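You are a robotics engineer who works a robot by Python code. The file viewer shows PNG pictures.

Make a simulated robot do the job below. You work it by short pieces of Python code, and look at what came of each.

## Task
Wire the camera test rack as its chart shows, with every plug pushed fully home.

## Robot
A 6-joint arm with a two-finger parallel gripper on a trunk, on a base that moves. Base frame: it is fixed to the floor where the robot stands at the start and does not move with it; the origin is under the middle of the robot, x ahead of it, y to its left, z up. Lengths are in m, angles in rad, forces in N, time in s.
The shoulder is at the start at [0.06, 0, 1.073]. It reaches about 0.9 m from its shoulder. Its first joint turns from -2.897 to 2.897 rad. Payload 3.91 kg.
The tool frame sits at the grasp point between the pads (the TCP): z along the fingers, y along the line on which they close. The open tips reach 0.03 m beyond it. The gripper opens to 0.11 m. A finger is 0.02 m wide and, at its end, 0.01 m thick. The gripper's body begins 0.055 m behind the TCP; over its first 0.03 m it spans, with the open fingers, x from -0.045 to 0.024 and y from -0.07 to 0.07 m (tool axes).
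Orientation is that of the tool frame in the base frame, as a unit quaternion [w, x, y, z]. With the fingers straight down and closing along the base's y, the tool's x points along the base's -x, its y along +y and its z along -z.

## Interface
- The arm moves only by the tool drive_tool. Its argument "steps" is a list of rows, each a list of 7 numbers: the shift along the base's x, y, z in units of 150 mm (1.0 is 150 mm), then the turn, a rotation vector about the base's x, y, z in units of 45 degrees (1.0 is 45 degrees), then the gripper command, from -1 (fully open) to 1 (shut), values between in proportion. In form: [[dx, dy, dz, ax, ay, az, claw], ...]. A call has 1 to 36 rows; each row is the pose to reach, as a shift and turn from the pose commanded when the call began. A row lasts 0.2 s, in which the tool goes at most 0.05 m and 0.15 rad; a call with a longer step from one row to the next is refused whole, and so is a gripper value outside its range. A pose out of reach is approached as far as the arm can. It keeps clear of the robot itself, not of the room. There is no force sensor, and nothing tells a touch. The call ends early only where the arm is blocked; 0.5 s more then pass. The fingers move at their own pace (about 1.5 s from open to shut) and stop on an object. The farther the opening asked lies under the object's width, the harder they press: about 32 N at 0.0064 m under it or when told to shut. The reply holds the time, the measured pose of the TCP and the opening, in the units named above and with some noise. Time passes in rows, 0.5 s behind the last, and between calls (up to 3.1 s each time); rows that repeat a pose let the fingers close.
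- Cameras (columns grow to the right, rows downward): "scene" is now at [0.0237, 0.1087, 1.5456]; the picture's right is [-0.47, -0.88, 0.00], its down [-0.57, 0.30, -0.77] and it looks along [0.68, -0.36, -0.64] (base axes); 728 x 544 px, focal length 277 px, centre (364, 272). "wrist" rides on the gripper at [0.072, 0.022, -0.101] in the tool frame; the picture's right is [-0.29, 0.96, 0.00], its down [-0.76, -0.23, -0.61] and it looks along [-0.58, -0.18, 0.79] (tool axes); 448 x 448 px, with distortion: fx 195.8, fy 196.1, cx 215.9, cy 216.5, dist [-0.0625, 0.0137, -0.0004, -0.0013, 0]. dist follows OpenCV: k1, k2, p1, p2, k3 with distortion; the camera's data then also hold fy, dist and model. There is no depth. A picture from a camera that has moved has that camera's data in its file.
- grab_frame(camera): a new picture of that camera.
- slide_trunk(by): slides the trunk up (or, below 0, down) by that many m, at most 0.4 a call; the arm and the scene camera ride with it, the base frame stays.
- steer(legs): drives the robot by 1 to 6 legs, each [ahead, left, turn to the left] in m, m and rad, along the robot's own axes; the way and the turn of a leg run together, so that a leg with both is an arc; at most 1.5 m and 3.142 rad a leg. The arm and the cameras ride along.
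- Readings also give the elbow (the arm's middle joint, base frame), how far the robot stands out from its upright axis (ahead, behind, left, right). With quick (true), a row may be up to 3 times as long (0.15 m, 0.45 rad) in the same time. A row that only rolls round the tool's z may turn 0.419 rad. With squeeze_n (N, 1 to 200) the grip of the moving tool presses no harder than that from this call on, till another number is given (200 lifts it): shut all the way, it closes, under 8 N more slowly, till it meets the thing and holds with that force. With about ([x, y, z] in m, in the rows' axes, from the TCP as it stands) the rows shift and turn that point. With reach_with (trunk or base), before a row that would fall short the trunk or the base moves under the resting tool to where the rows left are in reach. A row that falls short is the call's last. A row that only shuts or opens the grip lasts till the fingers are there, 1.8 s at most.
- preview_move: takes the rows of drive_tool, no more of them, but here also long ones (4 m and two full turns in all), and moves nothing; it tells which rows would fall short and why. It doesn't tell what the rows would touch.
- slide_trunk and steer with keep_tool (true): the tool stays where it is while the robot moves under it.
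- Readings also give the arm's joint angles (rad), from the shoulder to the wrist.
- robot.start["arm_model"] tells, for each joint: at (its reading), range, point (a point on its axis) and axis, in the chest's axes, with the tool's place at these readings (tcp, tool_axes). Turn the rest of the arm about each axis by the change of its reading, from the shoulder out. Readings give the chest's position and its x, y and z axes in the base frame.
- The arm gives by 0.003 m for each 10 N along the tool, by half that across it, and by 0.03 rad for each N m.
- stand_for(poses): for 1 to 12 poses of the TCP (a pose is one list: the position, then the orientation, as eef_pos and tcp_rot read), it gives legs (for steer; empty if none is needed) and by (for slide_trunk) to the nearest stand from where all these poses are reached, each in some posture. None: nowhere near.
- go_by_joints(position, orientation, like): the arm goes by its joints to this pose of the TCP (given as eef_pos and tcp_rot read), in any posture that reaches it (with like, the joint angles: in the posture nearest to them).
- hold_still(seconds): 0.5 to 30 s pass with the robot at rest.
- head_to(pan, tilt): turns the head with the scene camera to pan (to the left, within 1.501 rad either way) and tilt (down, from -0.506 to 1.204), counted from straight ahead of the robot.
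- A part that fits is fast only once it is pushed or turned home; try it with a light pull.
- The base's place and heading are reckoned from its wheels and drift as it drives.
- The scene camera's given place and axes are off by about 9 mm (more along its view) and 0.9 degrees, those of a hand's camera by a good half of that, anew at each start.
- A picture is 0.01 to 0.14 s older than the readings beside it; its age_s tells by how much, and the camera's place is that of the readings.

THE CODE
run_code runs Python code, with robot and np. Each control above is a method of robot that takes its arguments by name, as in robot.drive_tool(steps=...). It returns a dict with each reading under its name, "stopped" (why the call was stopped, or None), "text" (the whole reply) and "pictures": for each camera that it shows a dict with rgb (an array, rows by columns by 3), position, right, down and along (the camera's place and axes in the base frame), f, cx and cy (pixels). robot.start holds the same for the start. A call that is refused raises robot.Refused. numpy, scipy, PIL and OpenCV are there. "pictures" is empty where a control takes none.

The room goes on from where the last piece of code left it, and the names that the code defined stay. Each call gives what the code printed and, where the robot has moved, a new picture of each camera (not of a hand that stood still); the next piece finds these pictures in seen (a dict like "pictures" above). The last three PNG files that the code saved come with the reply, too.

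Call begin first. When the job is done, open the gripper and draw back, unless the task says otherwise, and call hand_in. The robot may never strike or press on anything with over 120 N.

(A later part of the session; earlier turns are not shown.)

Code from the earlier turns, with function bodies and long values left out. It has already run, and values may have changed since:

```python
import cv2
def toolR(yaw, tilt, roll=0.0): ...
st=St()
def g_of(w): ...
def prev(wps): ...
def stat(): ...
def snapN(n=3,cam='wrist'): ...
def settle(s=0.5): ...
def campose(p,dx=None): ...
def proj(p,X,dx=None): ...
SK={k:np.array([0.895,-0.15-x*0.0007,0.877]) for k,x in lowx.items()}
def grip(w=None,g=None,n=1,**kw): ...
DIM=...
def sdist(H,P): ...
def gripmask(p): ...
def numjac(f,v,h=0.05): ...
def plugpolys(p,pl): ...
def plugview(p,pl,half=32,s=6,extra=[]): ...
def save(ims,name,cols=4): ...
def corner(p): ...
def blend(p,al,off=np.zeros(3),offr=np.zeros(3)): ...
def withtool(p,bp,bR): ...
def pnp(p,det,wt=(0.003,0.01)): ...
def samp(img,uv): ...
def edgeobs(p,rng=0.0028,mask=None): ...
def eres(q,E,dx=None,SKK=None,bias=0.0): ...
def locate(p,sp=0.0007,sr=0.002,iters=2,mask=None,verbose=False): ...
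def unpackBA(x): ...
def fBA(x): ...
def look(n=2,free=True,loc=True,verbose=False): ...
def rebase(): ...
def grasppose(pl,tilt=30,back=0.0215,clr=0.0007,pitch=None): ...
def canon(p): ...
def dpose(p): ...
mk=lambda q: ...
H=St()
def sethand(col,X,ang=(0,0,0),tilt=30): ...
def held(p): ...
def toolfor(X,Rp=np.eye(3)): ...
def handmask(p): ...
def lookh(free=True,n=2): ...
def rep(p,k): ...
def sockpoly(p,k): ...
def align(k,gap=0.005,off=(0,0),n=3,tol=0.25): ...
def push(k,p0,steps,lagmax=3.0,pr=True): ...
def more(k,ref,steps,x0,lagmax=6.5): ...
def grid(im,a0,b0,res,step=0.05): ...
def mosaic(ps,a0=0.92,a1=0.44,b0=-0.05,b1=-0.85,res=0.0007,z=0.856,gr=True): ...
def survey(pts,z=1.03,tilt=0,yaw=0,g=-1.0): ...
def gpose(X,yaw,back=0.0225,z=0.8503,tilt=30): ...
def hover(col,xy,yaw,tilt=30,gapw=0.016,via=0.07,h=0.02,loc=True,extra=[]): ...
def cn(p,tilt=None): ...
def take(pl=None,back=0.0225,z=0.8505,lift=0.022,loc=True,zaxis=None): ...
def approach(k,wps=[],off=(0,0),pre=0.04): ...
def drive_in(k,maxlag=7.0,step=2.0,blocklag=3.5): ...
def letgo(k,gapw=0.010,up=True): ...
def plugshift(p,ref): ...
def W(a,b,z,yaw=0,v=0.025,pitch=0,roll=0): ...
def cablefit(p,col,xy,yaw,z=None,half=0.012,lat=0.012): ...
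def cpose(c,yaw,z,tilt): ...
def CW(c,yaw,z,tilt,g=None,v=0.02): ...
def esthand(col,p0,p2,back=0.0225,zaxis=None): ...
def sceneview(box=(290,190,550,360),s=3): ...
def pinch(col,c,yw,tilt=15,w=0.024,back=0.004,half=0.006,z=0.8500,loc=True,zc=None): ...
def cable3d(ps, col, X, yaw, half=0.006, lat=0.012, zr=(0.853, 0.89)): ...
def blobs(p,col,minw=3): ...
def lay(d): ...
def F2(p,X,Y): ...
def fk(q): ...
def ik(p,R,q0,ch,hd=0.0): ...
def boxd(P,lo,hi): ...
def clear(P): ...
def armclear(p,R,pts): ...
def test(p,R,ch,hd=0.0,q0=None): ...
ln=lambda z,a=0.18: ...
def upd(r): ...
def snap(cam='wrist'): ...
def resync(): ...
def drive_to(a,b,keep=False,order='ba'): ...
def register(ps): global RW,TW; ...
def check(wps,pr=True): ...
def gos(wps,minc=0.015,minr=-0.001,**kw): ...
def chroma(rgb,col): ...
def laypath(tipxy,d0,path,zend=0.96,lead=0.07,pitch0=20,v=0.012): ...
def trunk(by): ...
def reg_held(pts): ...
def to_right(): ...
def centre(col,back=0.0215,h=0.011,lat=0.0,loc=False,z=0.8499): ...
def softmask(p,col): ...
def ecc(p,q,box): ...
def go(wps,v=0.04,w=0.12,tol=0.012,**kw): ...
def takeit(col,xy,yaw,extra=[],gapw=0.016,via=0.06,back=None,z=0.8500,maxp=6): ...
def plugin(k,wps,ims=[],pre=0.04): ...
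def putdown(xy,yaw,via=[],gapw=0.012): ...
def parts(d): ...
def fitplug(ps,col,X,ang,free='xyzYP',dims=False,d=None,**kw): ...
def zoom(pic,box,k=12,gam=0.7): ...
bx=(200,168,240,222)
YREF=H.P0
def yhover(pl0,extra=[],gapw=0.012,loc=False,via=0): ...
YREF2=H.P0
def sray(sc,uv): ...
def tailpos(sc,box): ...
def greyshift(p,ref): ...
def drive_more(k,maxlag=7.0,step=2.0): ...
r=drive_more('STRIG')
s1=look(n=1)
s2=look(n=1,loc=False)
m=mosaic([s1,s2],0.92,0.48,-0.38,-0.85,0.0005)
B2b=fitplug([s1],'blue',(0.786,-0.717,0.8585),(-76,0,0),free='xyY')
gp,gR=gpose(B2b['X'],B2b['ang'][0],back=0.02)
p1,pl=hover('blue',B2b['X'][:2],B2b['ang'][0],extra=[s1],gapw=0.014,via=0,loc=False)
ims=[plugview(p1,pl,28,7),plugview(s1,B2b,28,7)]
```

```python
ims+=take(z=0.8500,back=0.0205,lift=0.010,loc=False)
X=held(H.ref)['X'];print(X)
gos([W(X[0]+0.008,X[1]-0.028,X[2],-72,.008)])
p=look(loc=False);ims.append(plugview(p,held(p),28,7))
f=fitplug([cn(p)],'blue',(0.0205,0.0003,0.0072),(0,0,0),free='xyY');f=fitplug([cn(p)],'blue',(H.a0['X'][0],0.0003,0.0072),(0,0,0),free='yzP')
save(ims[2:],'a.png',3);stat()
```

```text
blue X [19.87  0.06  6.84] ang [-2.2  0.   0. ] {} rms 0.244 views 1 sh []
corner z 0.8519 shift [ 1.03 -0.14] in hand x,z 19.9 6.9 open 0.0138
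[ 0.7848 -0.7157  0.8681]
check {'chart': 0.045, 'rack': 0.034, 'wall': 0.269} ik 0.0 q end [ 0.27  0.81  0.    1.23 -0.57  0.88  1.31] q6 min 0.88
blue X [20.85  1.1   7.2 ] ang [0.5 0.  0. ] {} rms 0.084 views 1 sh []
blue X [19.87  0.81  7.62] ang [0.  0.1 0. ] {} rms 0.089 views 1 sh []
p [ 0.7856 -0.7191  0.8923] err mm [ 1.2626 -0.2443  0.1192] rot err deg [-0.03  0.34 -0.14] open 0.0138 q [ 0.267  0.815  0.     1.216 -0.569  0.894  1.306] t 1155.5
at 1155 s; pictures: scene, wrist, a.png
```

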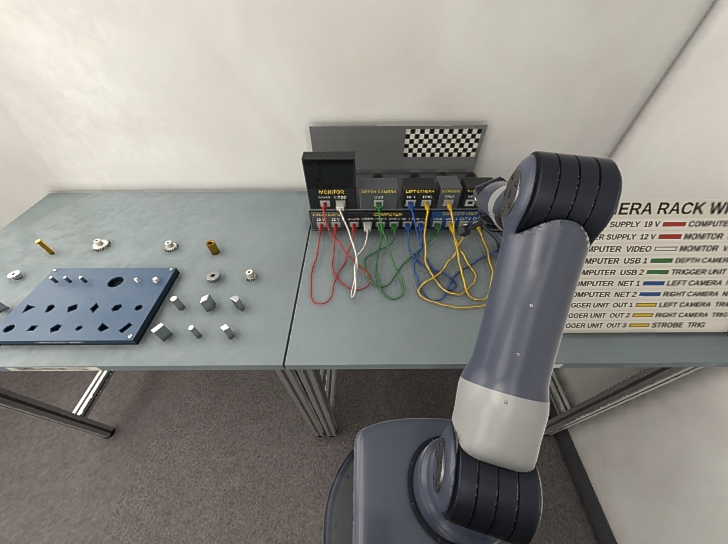

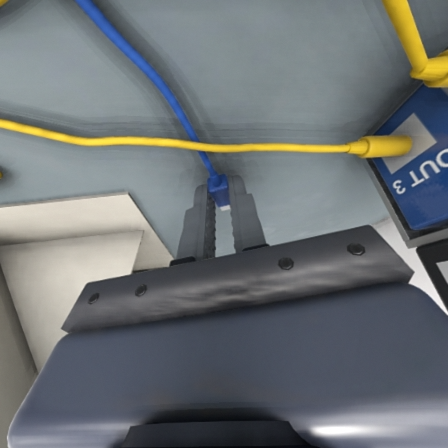

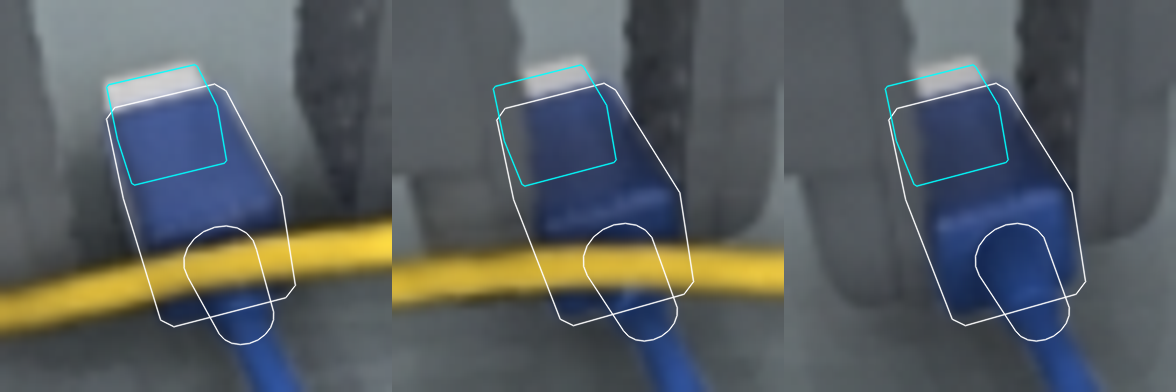

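```python
sethand('blue',(0.0209,0.0003,0.0072),(0,0,0),tilt=30);H.ref=p
wps=[W(0.805,-0.735,0.92,-65,.01),W(0.83,-0.70,0.955,-35,.012),W(0.845,-0.655,0.962,-8,.01),W(0.852,-0.639,0.957,0,.01)]
gos(wps)
p=lookh(n=2);print('shift',plugshift(p,H.ref).round(2),rep(p,'RNET'))
save([plugview(p,held(p),28,7)],'a.png');stat()
```

```text
check {'chart': 0.049, 'rack': 0.028, 'wall': 0.262} ik 0.0 q end [ 0.32  0.64  0.    1.23  0.22  0.79 -0.43] q6 min 0.75
shift [1.12 0.07] (array([-41.1862,  -0.7483,   0.7921]), array([0.1596, 0.1637, 0.0233]))
p [ 0.8261 -0.6393  0.982 ] err mm [ 1.346  -0.0206  1.2192] rot err deg [ 0.15 -0.23  0.29] open 0.0138 q [ 0.318  0.641  0.     1.223  0.229  0.785 -0.442] t 1160.1
at 1160 s; pictures: scene, wrist, a.png
```

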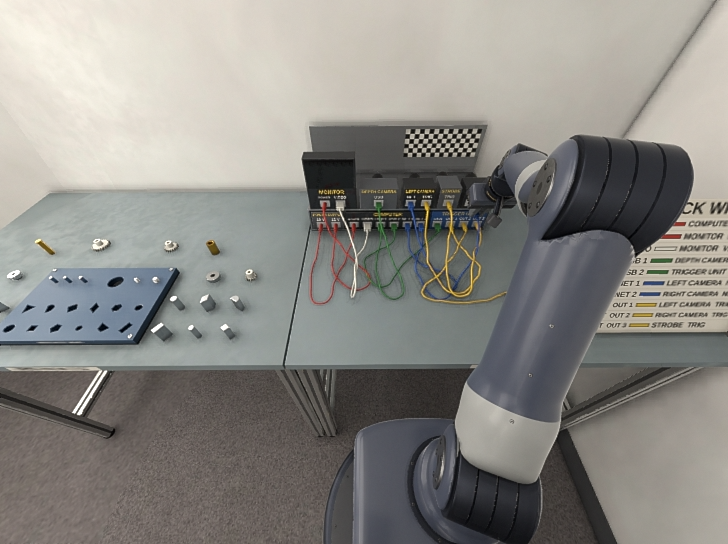

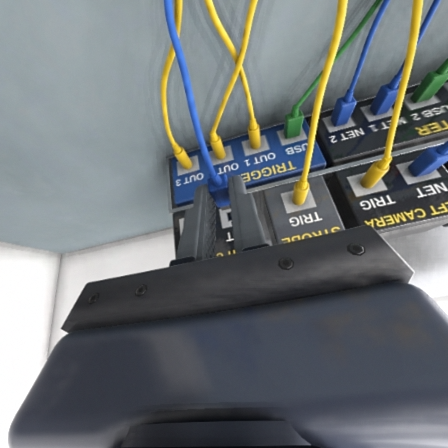

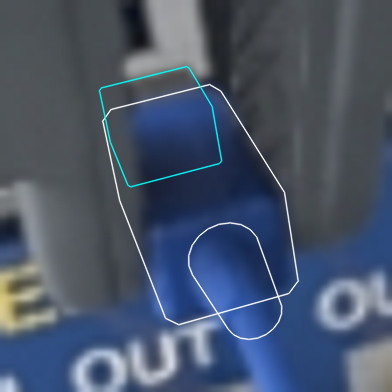

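```python
b2=(198,165,242,222)
save([zoom(H.ref,b2,10,0.55),zoom(p,b2,10,0.55)],'a.png',2)
```

```text
at 1160 s; pictures: a.png
```

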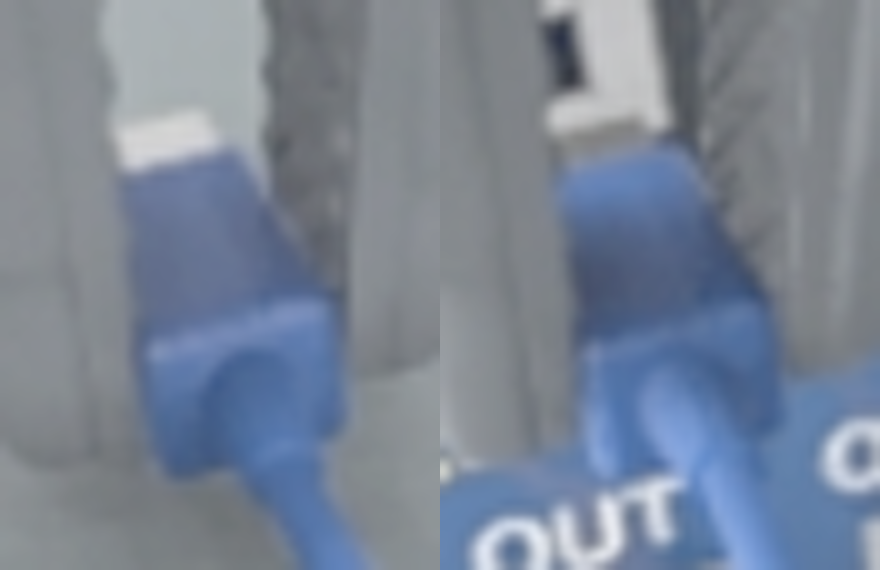

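```python
_plugshift=plugshift
def greyshift(p,ref):
    pl=held(ref);c=proj(ref,pl['X']-pl['R'][:,0]*(pl['d']['L']-0.002));x,y=np.round(c).astype(int);h=7 if H.col=='blue' else 6;ch=2 if H.col=='blue' else 0
    a=ref['rgb'][...,ch].astype(np.float32);b=p['rgb'][...,ch].astype(np.float32);Wm=np.array([[1,0,x-h],[0,1,y-h]],np.float32)
    try: _,Wm=cv2.findTransformECC(a[y-h:y+h,x-h:x+h].copy(),b,Wm,cv2.MOTION_TRANSLATION,(3,100,1e-5),None,1)
    except cv2.error: return np.array([np.nan]*2)
    return Wm[:,2]-[x-h,y-h]
plugshift=greyshift
try: r=plugin('RNET',[],[],pre=0.03)
finally: plugshift=_plugshift
print(r);stat()
```

```text
align [-17.6   -0.03   0.22] [ 0.19 -0.34 -0.38] n 215
shift since pick [nan nan]
stop -13.5>(-12.9 0.1 -0.3|-0.1 -0.1) -11.5>(-12.3 -0.4 -0.2|-0.0 -0.1) -9.5>(-11.0 -0.2 -0.2|0.0 -0.0) -7.5>(-9.2 -0.2 -0.2|-0.1 -0.1) -5.5>(-7.8 -0.2 -0.2|-0.1 -0.1) -3.5>(-6.7 -0.2 -0.2|-0.0 -0.1) -1.5>(-6.3 -0.2 -0.2|-0.0 -0.1) -0.3>(-4.8 -0.2 -0.2|-0.1 -0.1) 0.9>(-3.5 -0.2 -0.1|-0.1 -0.1) 2.1>(-1.4 -0.2 -0.1|-0.1 -0.1) 3.3>(-1.4 -0.3 -0.1|0.0 -0.1) 4.5>(-1.3 -0.3 -0.1|-0.0 -0.1)
eased [-1.38 -0.27 -0.05] light pull [-1.43 -0.27 -0.05]
shoulder gap from above 2.39
stop
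p [ 0.8312 -0.6392  1.0418] err mm [ 0.6839 -0.021   1.0079] rot err deg [-0.14  0.29  0.31] open 0.0238 q [ 0.312  0.607  0.     1.086  0.188  0.96  -0.387] t 1171.1
at 1171 s; pictures: scene, wrist, a.png
```

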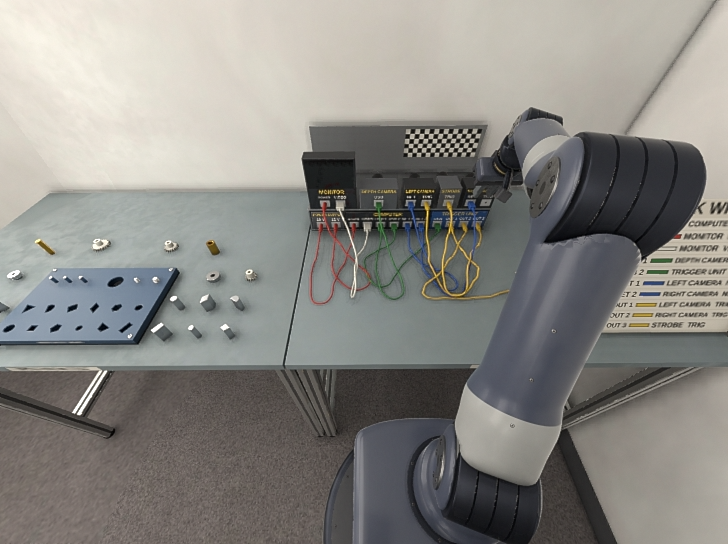

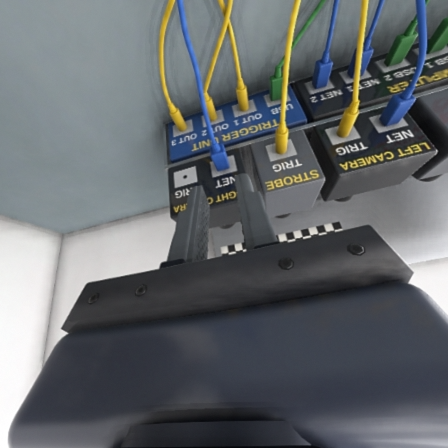

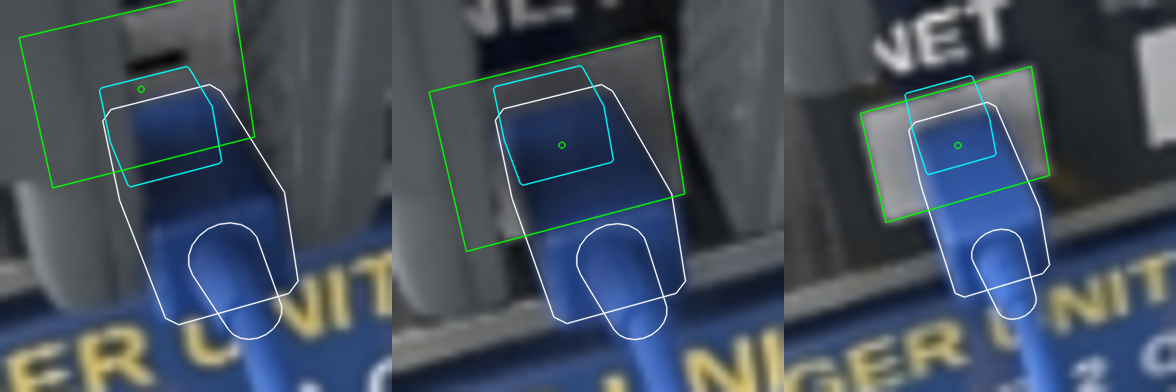

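```python
go([(st.cp+[-0.05,0.02,0.03],None)])
gos([((0.75,-0.62,1.06),toolR(0,0),g_of(0.09))]);s1=look(n=1)
gos([((0.65,-0.60,1.01),toolR(0,0))]);s2=look(n=1,loc=False)
m=mosaic([s1,s2],0.92,0.48,-0.38,-0.88,0.0005);save([m],'m.png',1)
```

```text
check {'chart': 0.066, 'rack': 0.146, 'wall': 0.327} ik 0.0 q end [ 0.27  0.63  0.    0.91 -0.    1.6  -0.27] q6 min 1.12
check {'chart': 0.056, 'rack': 0.156, 'wall': 0.352} ik 0.0 q end [ 0.28  0.38  0.    1.43 -0.    1.33 -0.28] q6 min 1.33
at 1175 s; pictures: scene, wrist, m.png
```

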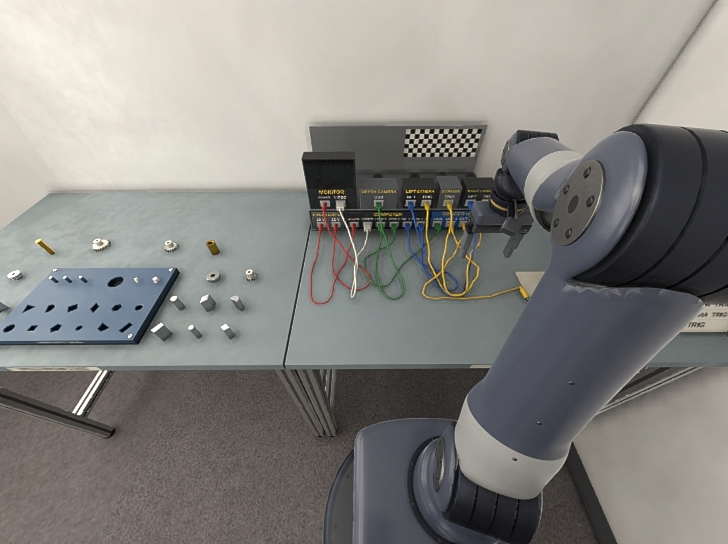

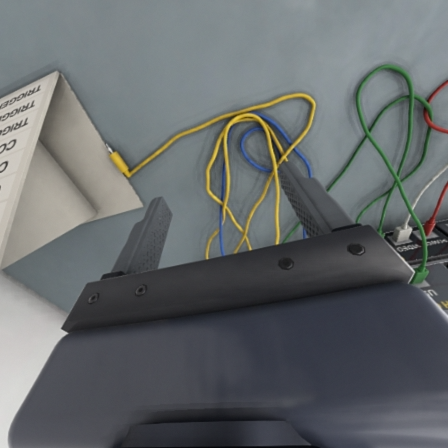

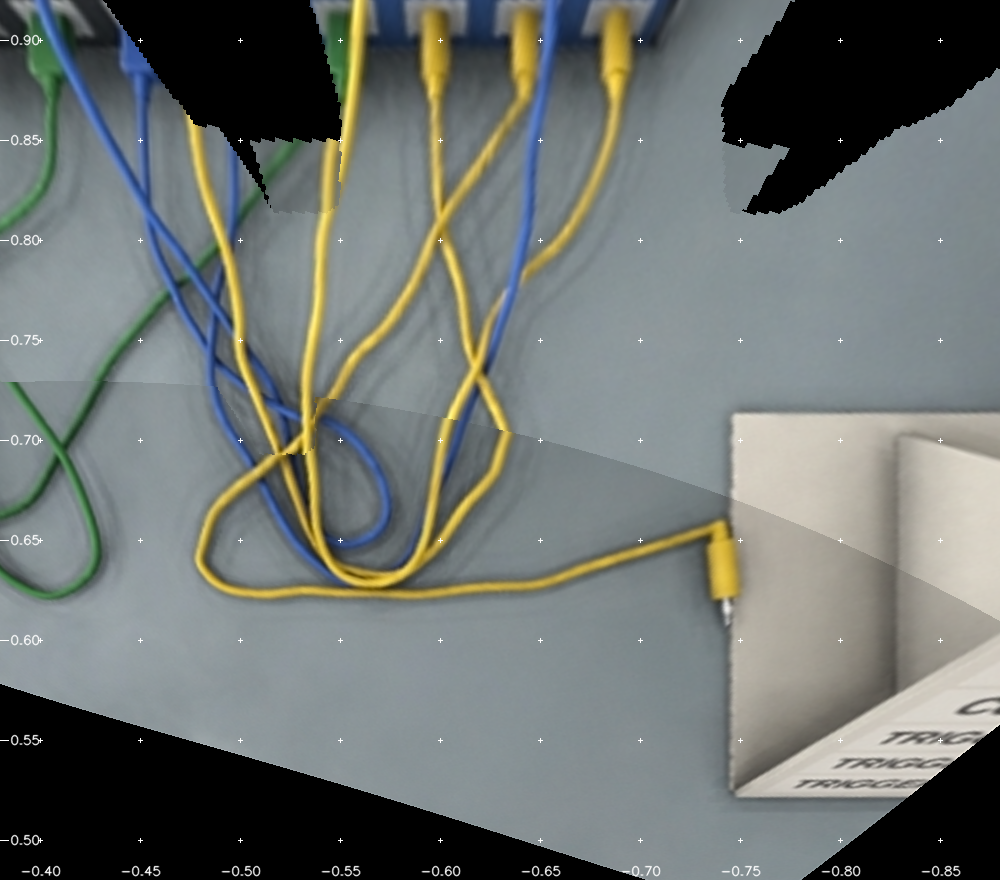

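```python
c0=(0.633,-0.665,0)
print(check([CW(c0,-77,0.93,20),CW(c0,-77,0.85,20)]))
gos([CW(c0,-77,0.95,15,g_of(0.024),0.03)])
c,im=pinch('yellow',c0[:2],-77,tilt=15,w=0.022,back=0.004,loc=False)
p=look(loc=False,n=1);save([im],'a.png',2);stat()
```

```text
check {'chart': 0.03, 'rack': 0.178, 'wall': 0.41} ik 0.0 q end [ 0.3   0.51  0.    1.74 -0.44  0.76  1.35] q6 min 0.76
({'chart': 0.03, 'rack': 0.178, 'wall': 0.41}, np.float64(1.4327003122130545e-13))
check {'chart': 0.026, 'rack': 0.178, 'wall': 0.408} ik 0.0 q end [ 0.34  0.36  0.    1.57 -0.25  1.08  1.11] q6 min 1.08
cable off 1.6 dyaw 7.1 min 93.0
pinch [ 0.6336 -0.6607  0.8542] 0.0029
p [ 0.6342 -0.6621  0.8828] err mm [0.1008 0.4625 1.234 ] rot err deg [-0.16  0.36 -0.04] open 0.0029 q [ 0.326  0.515  0.     1.702 -0.311  0.815  1.218] t 1181.5
at 1182 s; pictures: scene, wrist, a.png
```

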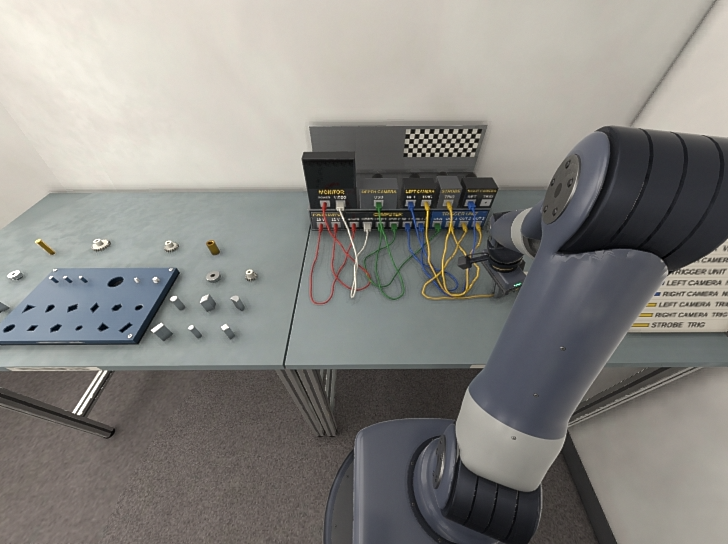

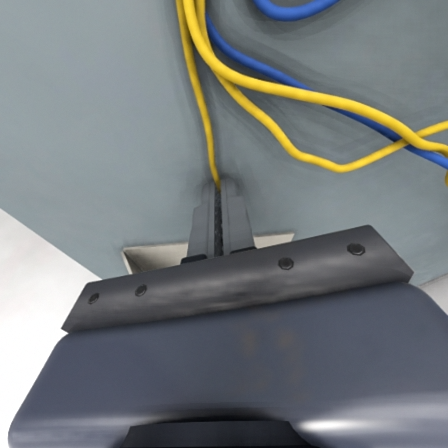

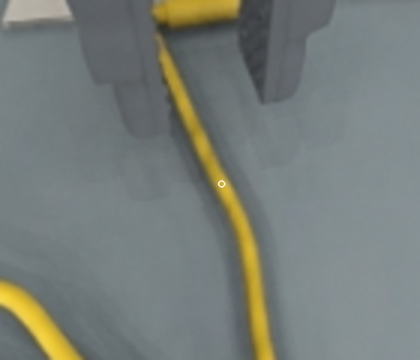

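```python
gos([CW((0.632,-0.658,0),-77,0.855,15,v=0.004),CW((0.595,-0.61,0),-77,0.855,15,v=0.008),CW((0.572,-0.535,0),-80,0.855,15,v=0.008)])
settle(1);grip(0.016);go([CW((0.572,-0.535,0),-80,0.90,15,v=0.012)])
gos([((0.62,-0.57,1.0),toolR(-45,0),g_of(0.07))]);s2=look(n=1,loc=False)
m=mosaic([s2],0.76,0.46,-0.36,-0.80,0.0005);save([m],'m.png',1)
```

```text
check {'chart': 0.033, 'rack': 0.18, 'wall': 0.415} ik 0.0 q end [ 0.01  0.33  0.    1.96 -0.35  0.83  1.62] q6 min 0.79
check {'chart': 0.088, 'rack': 0.196, 'wall': 0.424} ik 0.0 q end [ 0.23  0.29  0.    1.58 -0.    1.27  0.56] q6 min 1.01
at 1191 s; pictures: scene, wrist, m.png
```

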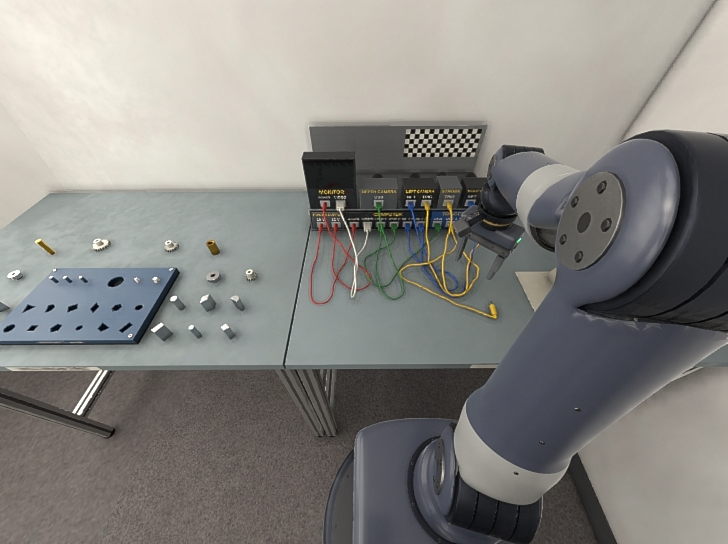

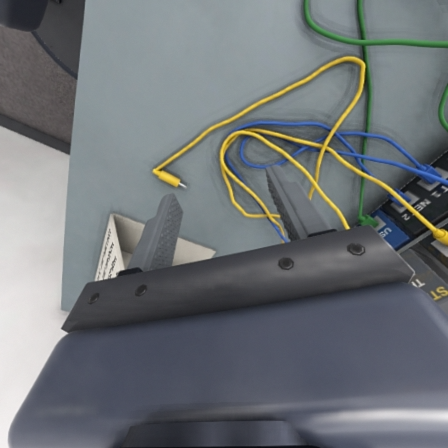

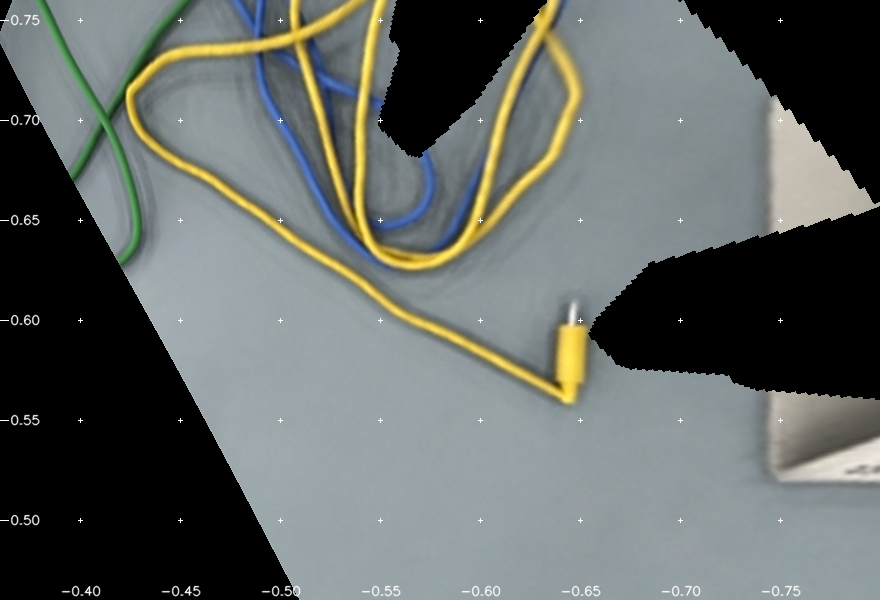

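```python
P2=fitplug([s2],'yellow',(0.597,-0.646,0.8575),(-2,0,0),free='xyY',d=dict(DIM['yellow'],ca=-0.0115))
settle(2);s3=look(n=1,loc=False);P2=fitplug([s3],'yellow',P2['X'],P2['ang'],free='xyY',d=P2['d'])
for tilt in (30,25,20):
    gp,gR=gpose(P2['X'],P2['ang'][0],back=0.0215,tilt=tilt);print(tilt,check([(gp+[0,0,0.08],gR),(gp,gR)]))
gp,gR=gpose(P2['X'],P2['ang'][0],back=0.0215,tilt=30);print(prev([(gp+[0,0,0.08],gR),(gp,gR)]))
```

```text
yellow X [ 597.46 -645.29  857.5 ] ang [-3.7  0.   0. ] {'ca': -12.76} rms 0.103 views 1 sh []
yellow X [ 597.59 -645.41  857.5 ] ang [-4.  0.  0.] {'ca': -12.79} rms 0.104 views 1 sh []
check {'chart': 0.02, 'rack': 0.211, 'wall': 0.44} ik 0.0 q end [ 0.6   0.29  0.    2.13  0.81  0.36 -1.24] q6 min 0.36
30 ({'chart': 0.02, 'rack': 0.211, 'wall': 0.44}, np.float64(1.7341768925463625e-09))
check {'chart': 0.02, 'rack': 0.21, 'wall': 0.439} ik 0.0 q end [ 0.57  0.3   0.    2.08  0.51  0.42 -0.93] q6 min 0.42
25 ({'chart': 0.02, 'rack': 0.21, 'wall': 0.439}, np.float64(1.6352278865548451e-09))
check {'chart': 0.019, 'rack': 0.208, 'wall': 0.438} ik 0.0 q end [ 0.54  0.32  0.    2.02  0.32  0.51 -0.73] q6 min 0.51
20 ({'chart': 0.019, 'rack': 0.208, 'wall': 0.438}, np.float64(3.803511044361489e-10))
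every row is in reach
at 1193 s; pictures: scene, wrist
```

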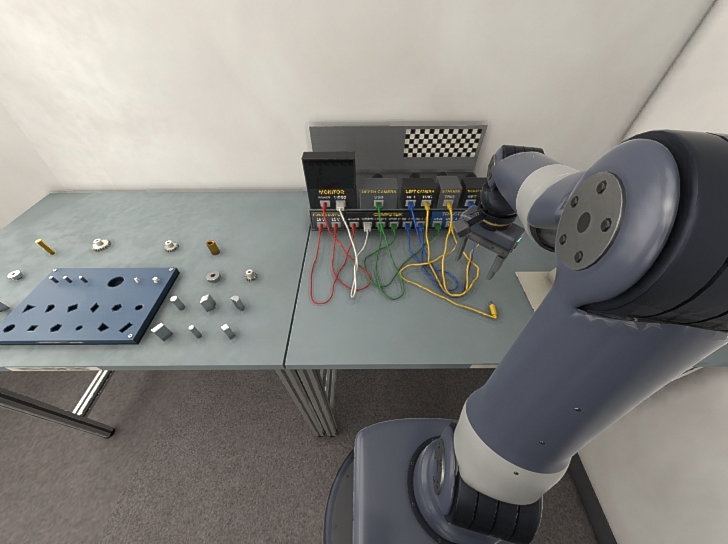

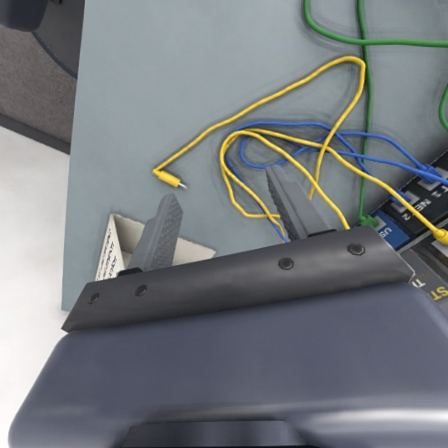

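```python
gos([((0.60,-0.52,1.0),toolR(0,0),g_of(0.02))]);sc=snapN(3,'scene')
P=np.array([st.cp+st.cR@np.array([x,y,z]) for x in (-0.04,0.024) for y in (-0.07,0.07) for z in (-0.055,-0.085,-0.115)])
o,Rc=campose(sc);Xc=(P-o)@Rc;uv=Xc[:,:2]/Xc[:,2:]*sc['f']+[sc['cx'],sc['cy']]
x0,y0=(uv.min(0)-30).astype(int);x1,y1=(uv.max(0)+30).astype(int);k=6
im=cv2.resize(sc['rgb'][y0:y1,x0:x1],None,fx=k,fy=k,interpolation=cv2.INTER_CUBIC)
for u in uv: cv2.circle(im,(int((u[0]-x0+.5)*k),int((u[1]-y0+.5)*k)),4,(255,0,0),-1)
save([im],'a.png',1)
```

```text
check {'chart': 0.093, 'rack': 0.202, 'wall': 0.431} ik 0.0 q end [ 0.11  0.22  0.    1.66 -0.    1.26 -0.11] q6 min 1.26
at 1195 s; pictures: scene, wrist, a.png
```

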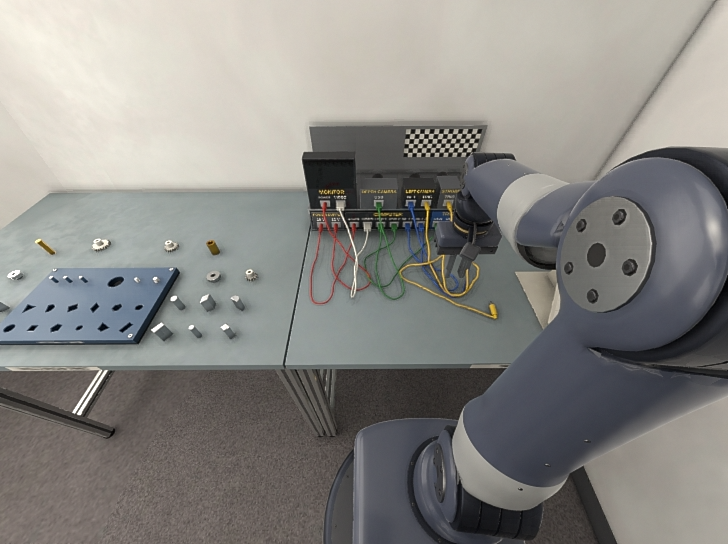

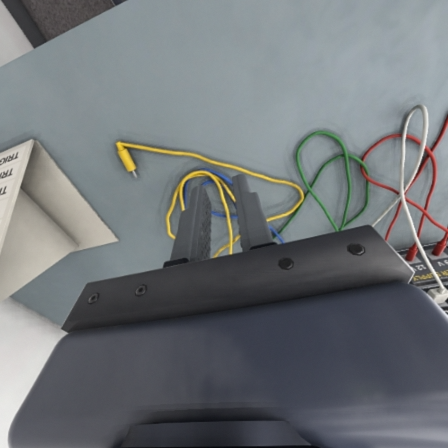

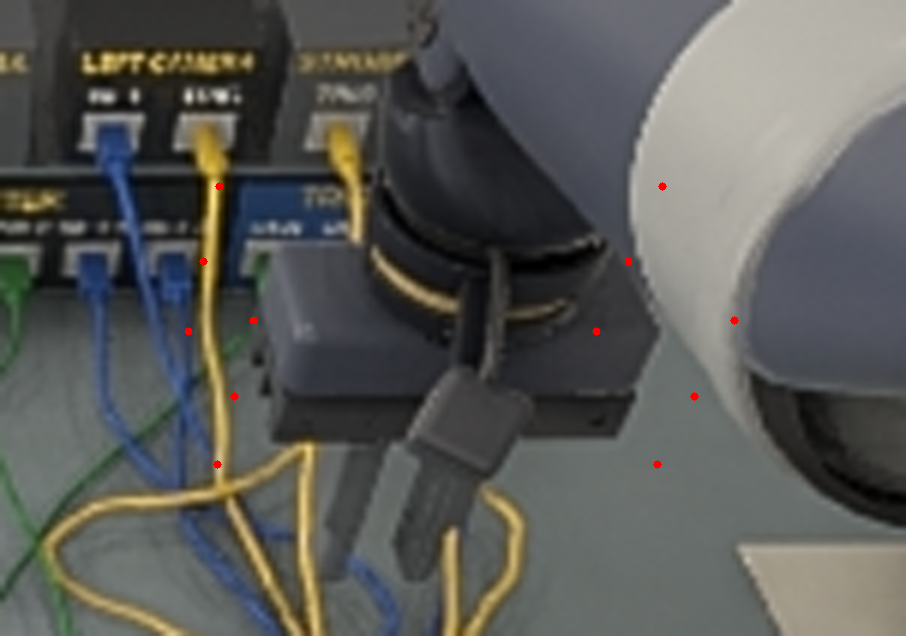

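```python
gp,gR=gpose(P2['X'],P2['ang'][0],back=0.0225)
gos([(gp+[0.0,0.05,0.09],gR,g_of(0.02)),(gp+[0,0,0.05],gR)],v=0.025)
DIM['yellow']['ca']=-0.0127
ims=yhover(P2,[s3],gapw=0.008);DIM['yellow']['ca']=0.0;save(ims,'a.png');stat()
```

```text
check {'chart': 0.024, 'rack': 0.265, 'wall': 0.448} ik 0.0 q end [ 0.6   0.16  0.    2.08  0.55  0.51 -0.96] q6 min 0.51
yellow X [ 598.3  -643.84  857.5 ] ang [-2.4  0.   0. ] {'ca': -12.76} rms 0.109 views 1 sh []
yellow X [ 597.51 -644.05  857.79] ang [-3.4 -1.2  0. ] {'ca': -12.65} rms 0.107 views 2 sh [-0.  -0.1 -0.1  0.5]
yellow X [ 598.3  -643.84  857.5 ] ang [-2.4  0.   0. ] {'ca': -12.76} rms 0.109 views 1 sh []
p [ 0.5681 -0.644   0.9024] err mm [-0.6992 -0.5398  1.1192] rot err deg [-0.32  0.11 -0.07] open 0.0196 q [ 0.602  0.232  0.     2.112  0.668  0.417 -1.098] t 1197.8
at 1198 s; pictures: scene, wrist, a.png
```

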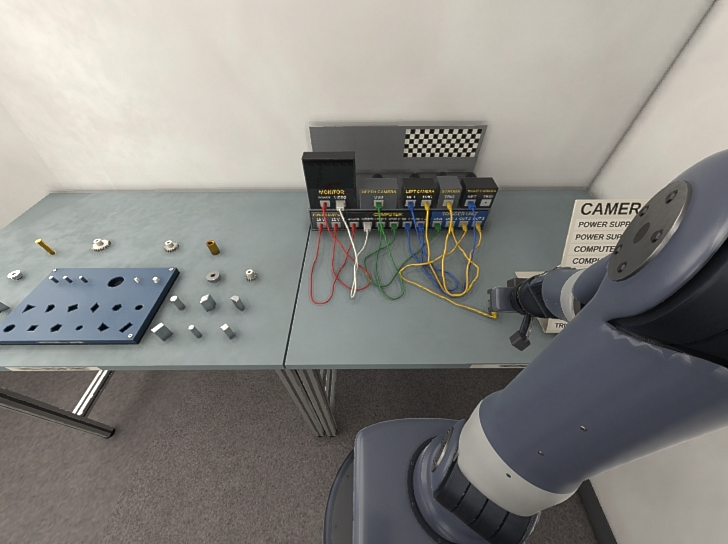

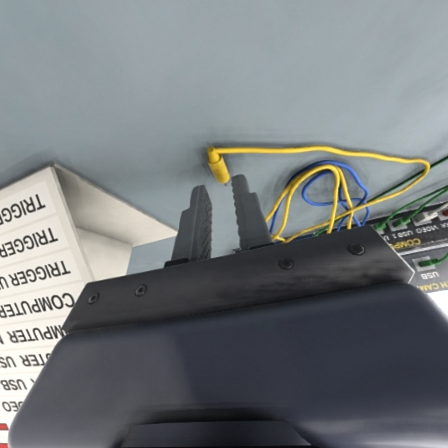

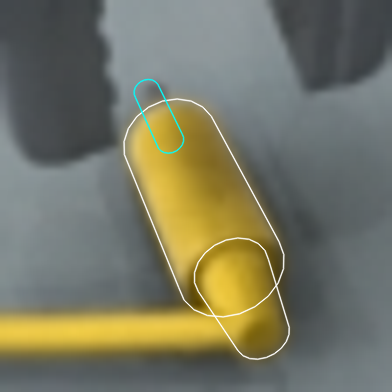

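```python
DIM['yellow']['ca']=-0.0127
ims+=take(z=0.8498,back=0.0228,loc=False);DIM['yellow']['ca']=0.0
save(ims,'a.png',3);stat()
wps=[W(0.60,-0.62,0.93,0,.012),W(0.69,-0.61,0.99,-10,.018),W(0.79,-0.66,1.0,-15,.015),W(0.835,-0.685,0.975,-5,.012),W(0.856,-0.685,0.957,0,.01)]
print(check(wps))
```

```text
yellow X [21.35 -1.1   6.73] ang [-0.8  0.   0. ] {'ca': -12.69} rms 0.118 views 1 sh []
corner z 0.8501 shift [-0.97  1.58] in hand x,z 21.3 6.3 open 0.0106
p [ 0.5696 -0.6409  0.9031] err mm [0.5703 0.7162 0.3192] rot err deg [-0.25 -0.05 -0.19] open 0.0106 q [ 0.599  0.23   0.     2.11   0.672  0.428 -1.121] t 1201.0
check {'chart': 0.026, 'rack': 0.067, 'wall': 0.287} ik 0.0 q end [ 0.4   0.69  0.    1.14  0.26  0.84 -0.53] q6 min 0.46
({'chart': 0.026, 'rack': 0.067, 'wall': 0.287}, np.float64(1.5192104619606976e-09))
at 1201 s; pictures: scene, wrist, a.png
```

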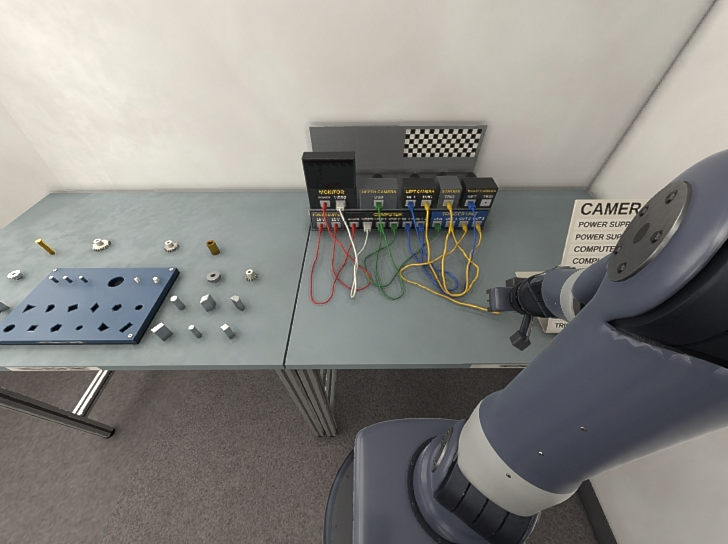

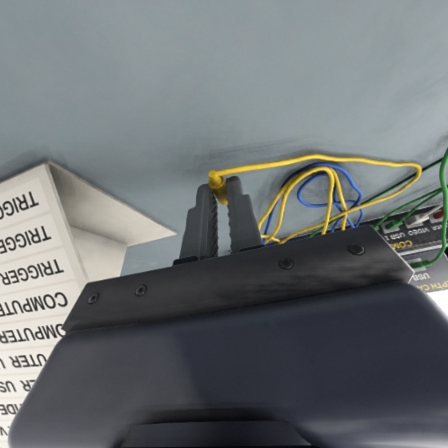

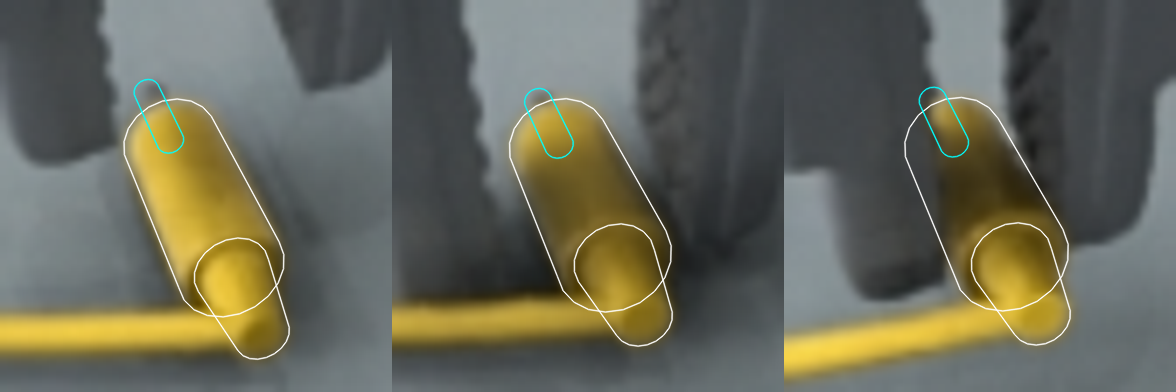

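```python
gos(wps[:3]);sc=snapN(1,'scene');i1=sceneview((380,190,540,340))
gos(wps[3:])
p=lookh(n=3);print(rep(p,'RTRIG'))
save([zoom(H.ref,bx,8),zoom(p,bx,8),zoom(YREF,bx,8),zoom(YREF2,bx,8),i1],'a.png',5);stat()
```

```text
check {'chart': 0.026, 'rack': 0.131, 'wall': 0.334} ik 0.0 q end [ 0.33  0.45  0.    1.38  0.05  0.79 -0.09] q6 min 0.46
check {'chart': 0.033, 'rack': 0.067, 'wall': 0.287} ik 0.0 q end [ 0.4   0.69  0.    1.14  0.26  0.84 -0.53] q6 min 0.79
(array([-37.6131,  -0.298 ,   0.2494]), array([ 0.1479, -0.291 , -0.1678]))
p [ 0.8298 -0.6839  0.9823] err mm [1.523  1.3664 0.6513] rot err deg [-0.21  0.19  0.06] open 0.0106 q [ 0.394  0.691  0.     1.134  0.257  0.845 -0.522] t 1208.3
at 1208 s; pictures: scene, wrist
```

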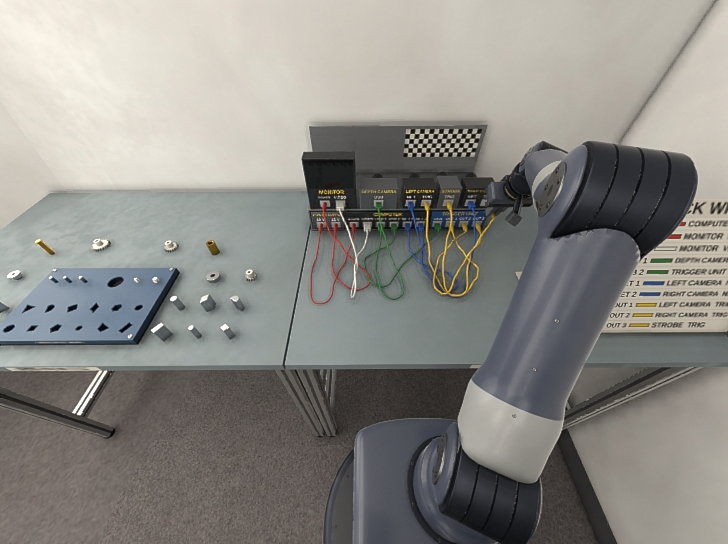

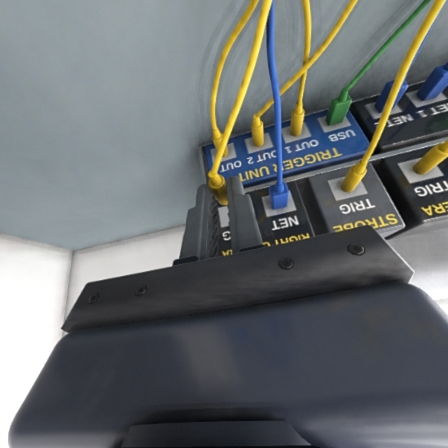

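```python
save([zoom(H.ref,bx,8),zoom(p,bx,8),zoom(YREF,bx,8),zoom(YREF2,bx,8)],'a.png',4)
```

```text
at 1208 s; pictures: a.png
```

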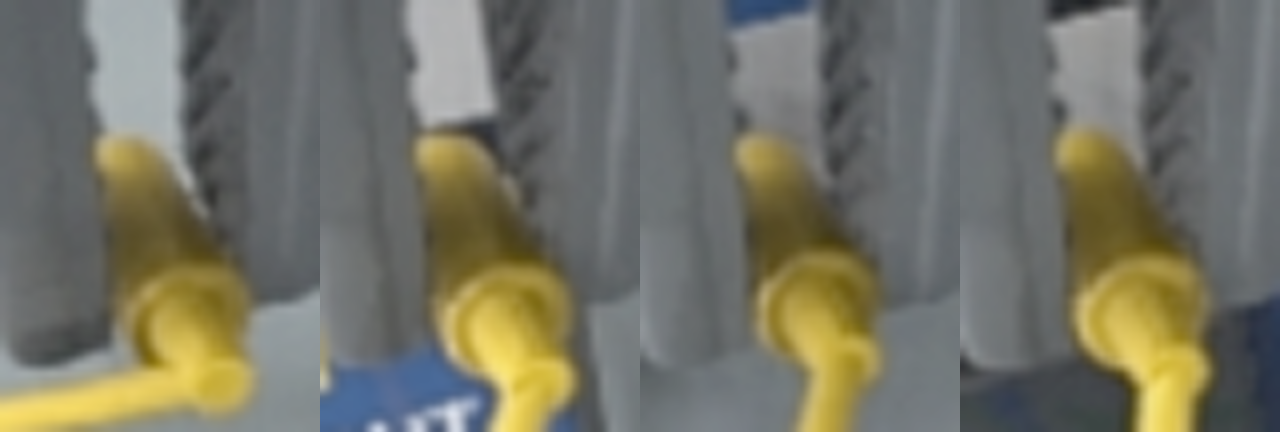

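```python
sethand('yellow',(0.0214,0.0003,0.0067),(0,-0.8,0),tilt=30)
plugshift=greyshift
try: r=plugin('RTRIG',[],[],pre=0.03)
finally: plugshift=_plugshift
print(r);stat()
```

```text
align [-18.13  -0.56   1.09] [ 0.12 -0.18 -0.19] n 178
align [-17.31   0.44   0.2 ] [ 0.11 -0.12 -0.17] n 178
align [-19.08  -0.12  -0.08] [ 0.12 -0.12 -0.18] n 179
shift since pick [ 0.62 -0.52]
stop -14.5>(-14.8 -0.2 -1.4|-0.0 0.1) -12.5>(-12.7 -0.2 -1.2|-0.0 0.0) -10.5>(-11.0 -0.2 -0.5|-0.0 -0.1) -8.5>(-9.8 -0.2 -0.5|-0.0 -0.0) -6.5>(-8.6 -0.2 -0.5|0.0 -0.0) -4.5>(-5.8 -0.2 -0.5|0.0 -0.0) -2.5>(-4.8 -0.2 -0.5|0.0 -0.0) -0.5>(-4.0 -0.2 -0.5|0.0 -0.0) 1.5>(-3.2 -0.2 -0.5|0.1 -0.0) 2.7>(-1.1 -0.2 -0.5|0.0 0.0) 3.9>(0.9 -0.1 -0.4|0.0 -0.1) 5.9>(0.9 -0.1 -0.4|0.0 -0.1) 7.1>(1.0 -0.1 -0.5|0.1 -0.1)
eased [ 0.87 -0.13 -0.35] light pull [ 0.87 -0.14 -0.38]
shoulder gap from above -0.74
stop
p [ 0.8339 -0.6844  1.0403] err mm [1.9245 0.5376 0.6919] rot err deg [-0.01  0.01  0.14] open 0.0218 q [ 0.398  0.651  0.     1.03   0.243  0.972 -0.489] t 1220.8
at 1221 s; pictures: scene, wrist, a.png
```

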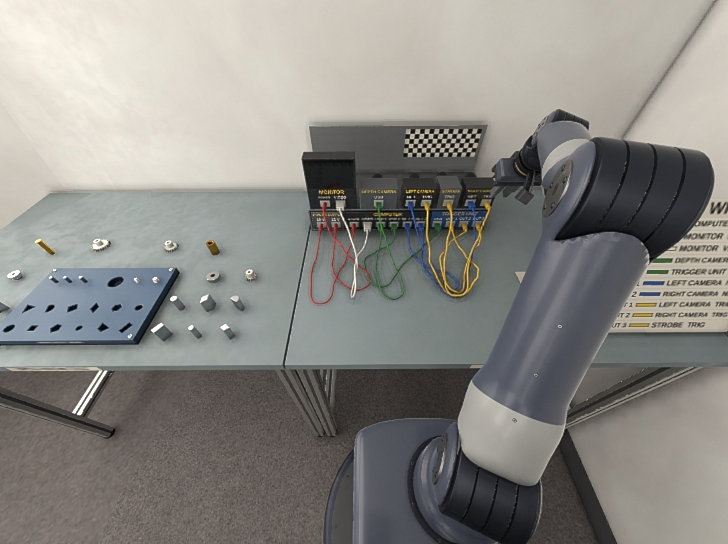

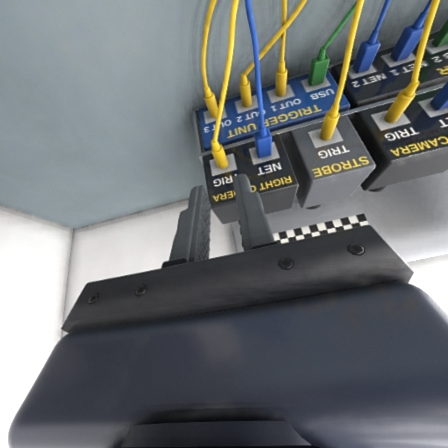

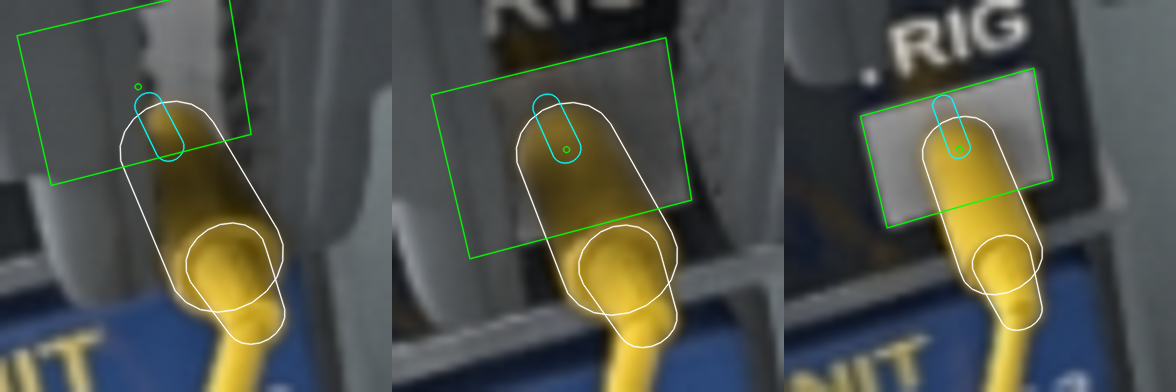

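```python
go([(st.cp+[-0.05,0.02,0.03],None)])
COLS={'19V':'red','12V':'red','CPOW':'red','MPOW':'red','CVID':'white','MVID':'white','CU1':'green','CU2':'green','DUSB':'green','TUSB':'green','CN1':'blue','CN2':'blue','LNET':'blue','RNET':'blue',
 'OUT1':'yellow','OUT2':'yellow','OUT3':'yellow','LTRIG':'yellow','RTRIG':'yellow','STRIG':'yellow'}
print(set(SK)^set(COLS))
INS=[]
for b in (-0.64,-0.55,-0.46,-0.37,-0.28,-0.21):
    gos([((0.81,b,1.035),toolR(0,28),-1.0)]);INS.append(look(n=2))
save([np.ascontiguousarray(cv2.resize(p['rgb'][20:260,60:400][::-1,::-1],None,fx=1.9,fy=1.9,interpolation=cv2.INTER_CUBIC)) for p in INS[::-1]],'a.png',3)
```

```text
set()
check {'chart': 0.053, 'rack': 0.116, 'wall': 0.303} ik 0.0 q end [ 0.32  0.57  0.    1.16  0.18  0.95 -0.39] q6 min 0.95
check {'chart': 0.088, 'rack': 0.116, 'wall': 0.303} ik 0.0 q end [ 0.14  0.51  0.    1.25  0.08  0.9  -0.18] q6 min 0.9
check {'chart': 0.16, 'rack': 0.104, 'wall': 0.303} ik 0.0 q end [-0.05  0.5   0.    1.26 -0.03  0.89  0.06] q6 min 0.89
check {'chart': 0.244, 'rack': 0.069, 'wall': 0.303} ik 0.0 q end [-0.23  0.53  0.    1.21 -0.14  0.92  0.29] q6 min 0.9
check {'chart': 0.331, 'rack': 0.069, 'wall': 0.303} ik 0.0 q end [-0.4   0.61  0.    1.09 -0.22  0.99  0.48] q6 min 0.94
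check {'chart': 0.331, 'rack': 0.069, 'wall': 0.303} ik 0.0 q end [-0.52  0.7   0.    0.95 -0.27  1.08  0.6 ] q6 min 1.02
at 1229 s; pictures: scene, wrist, a.png
```

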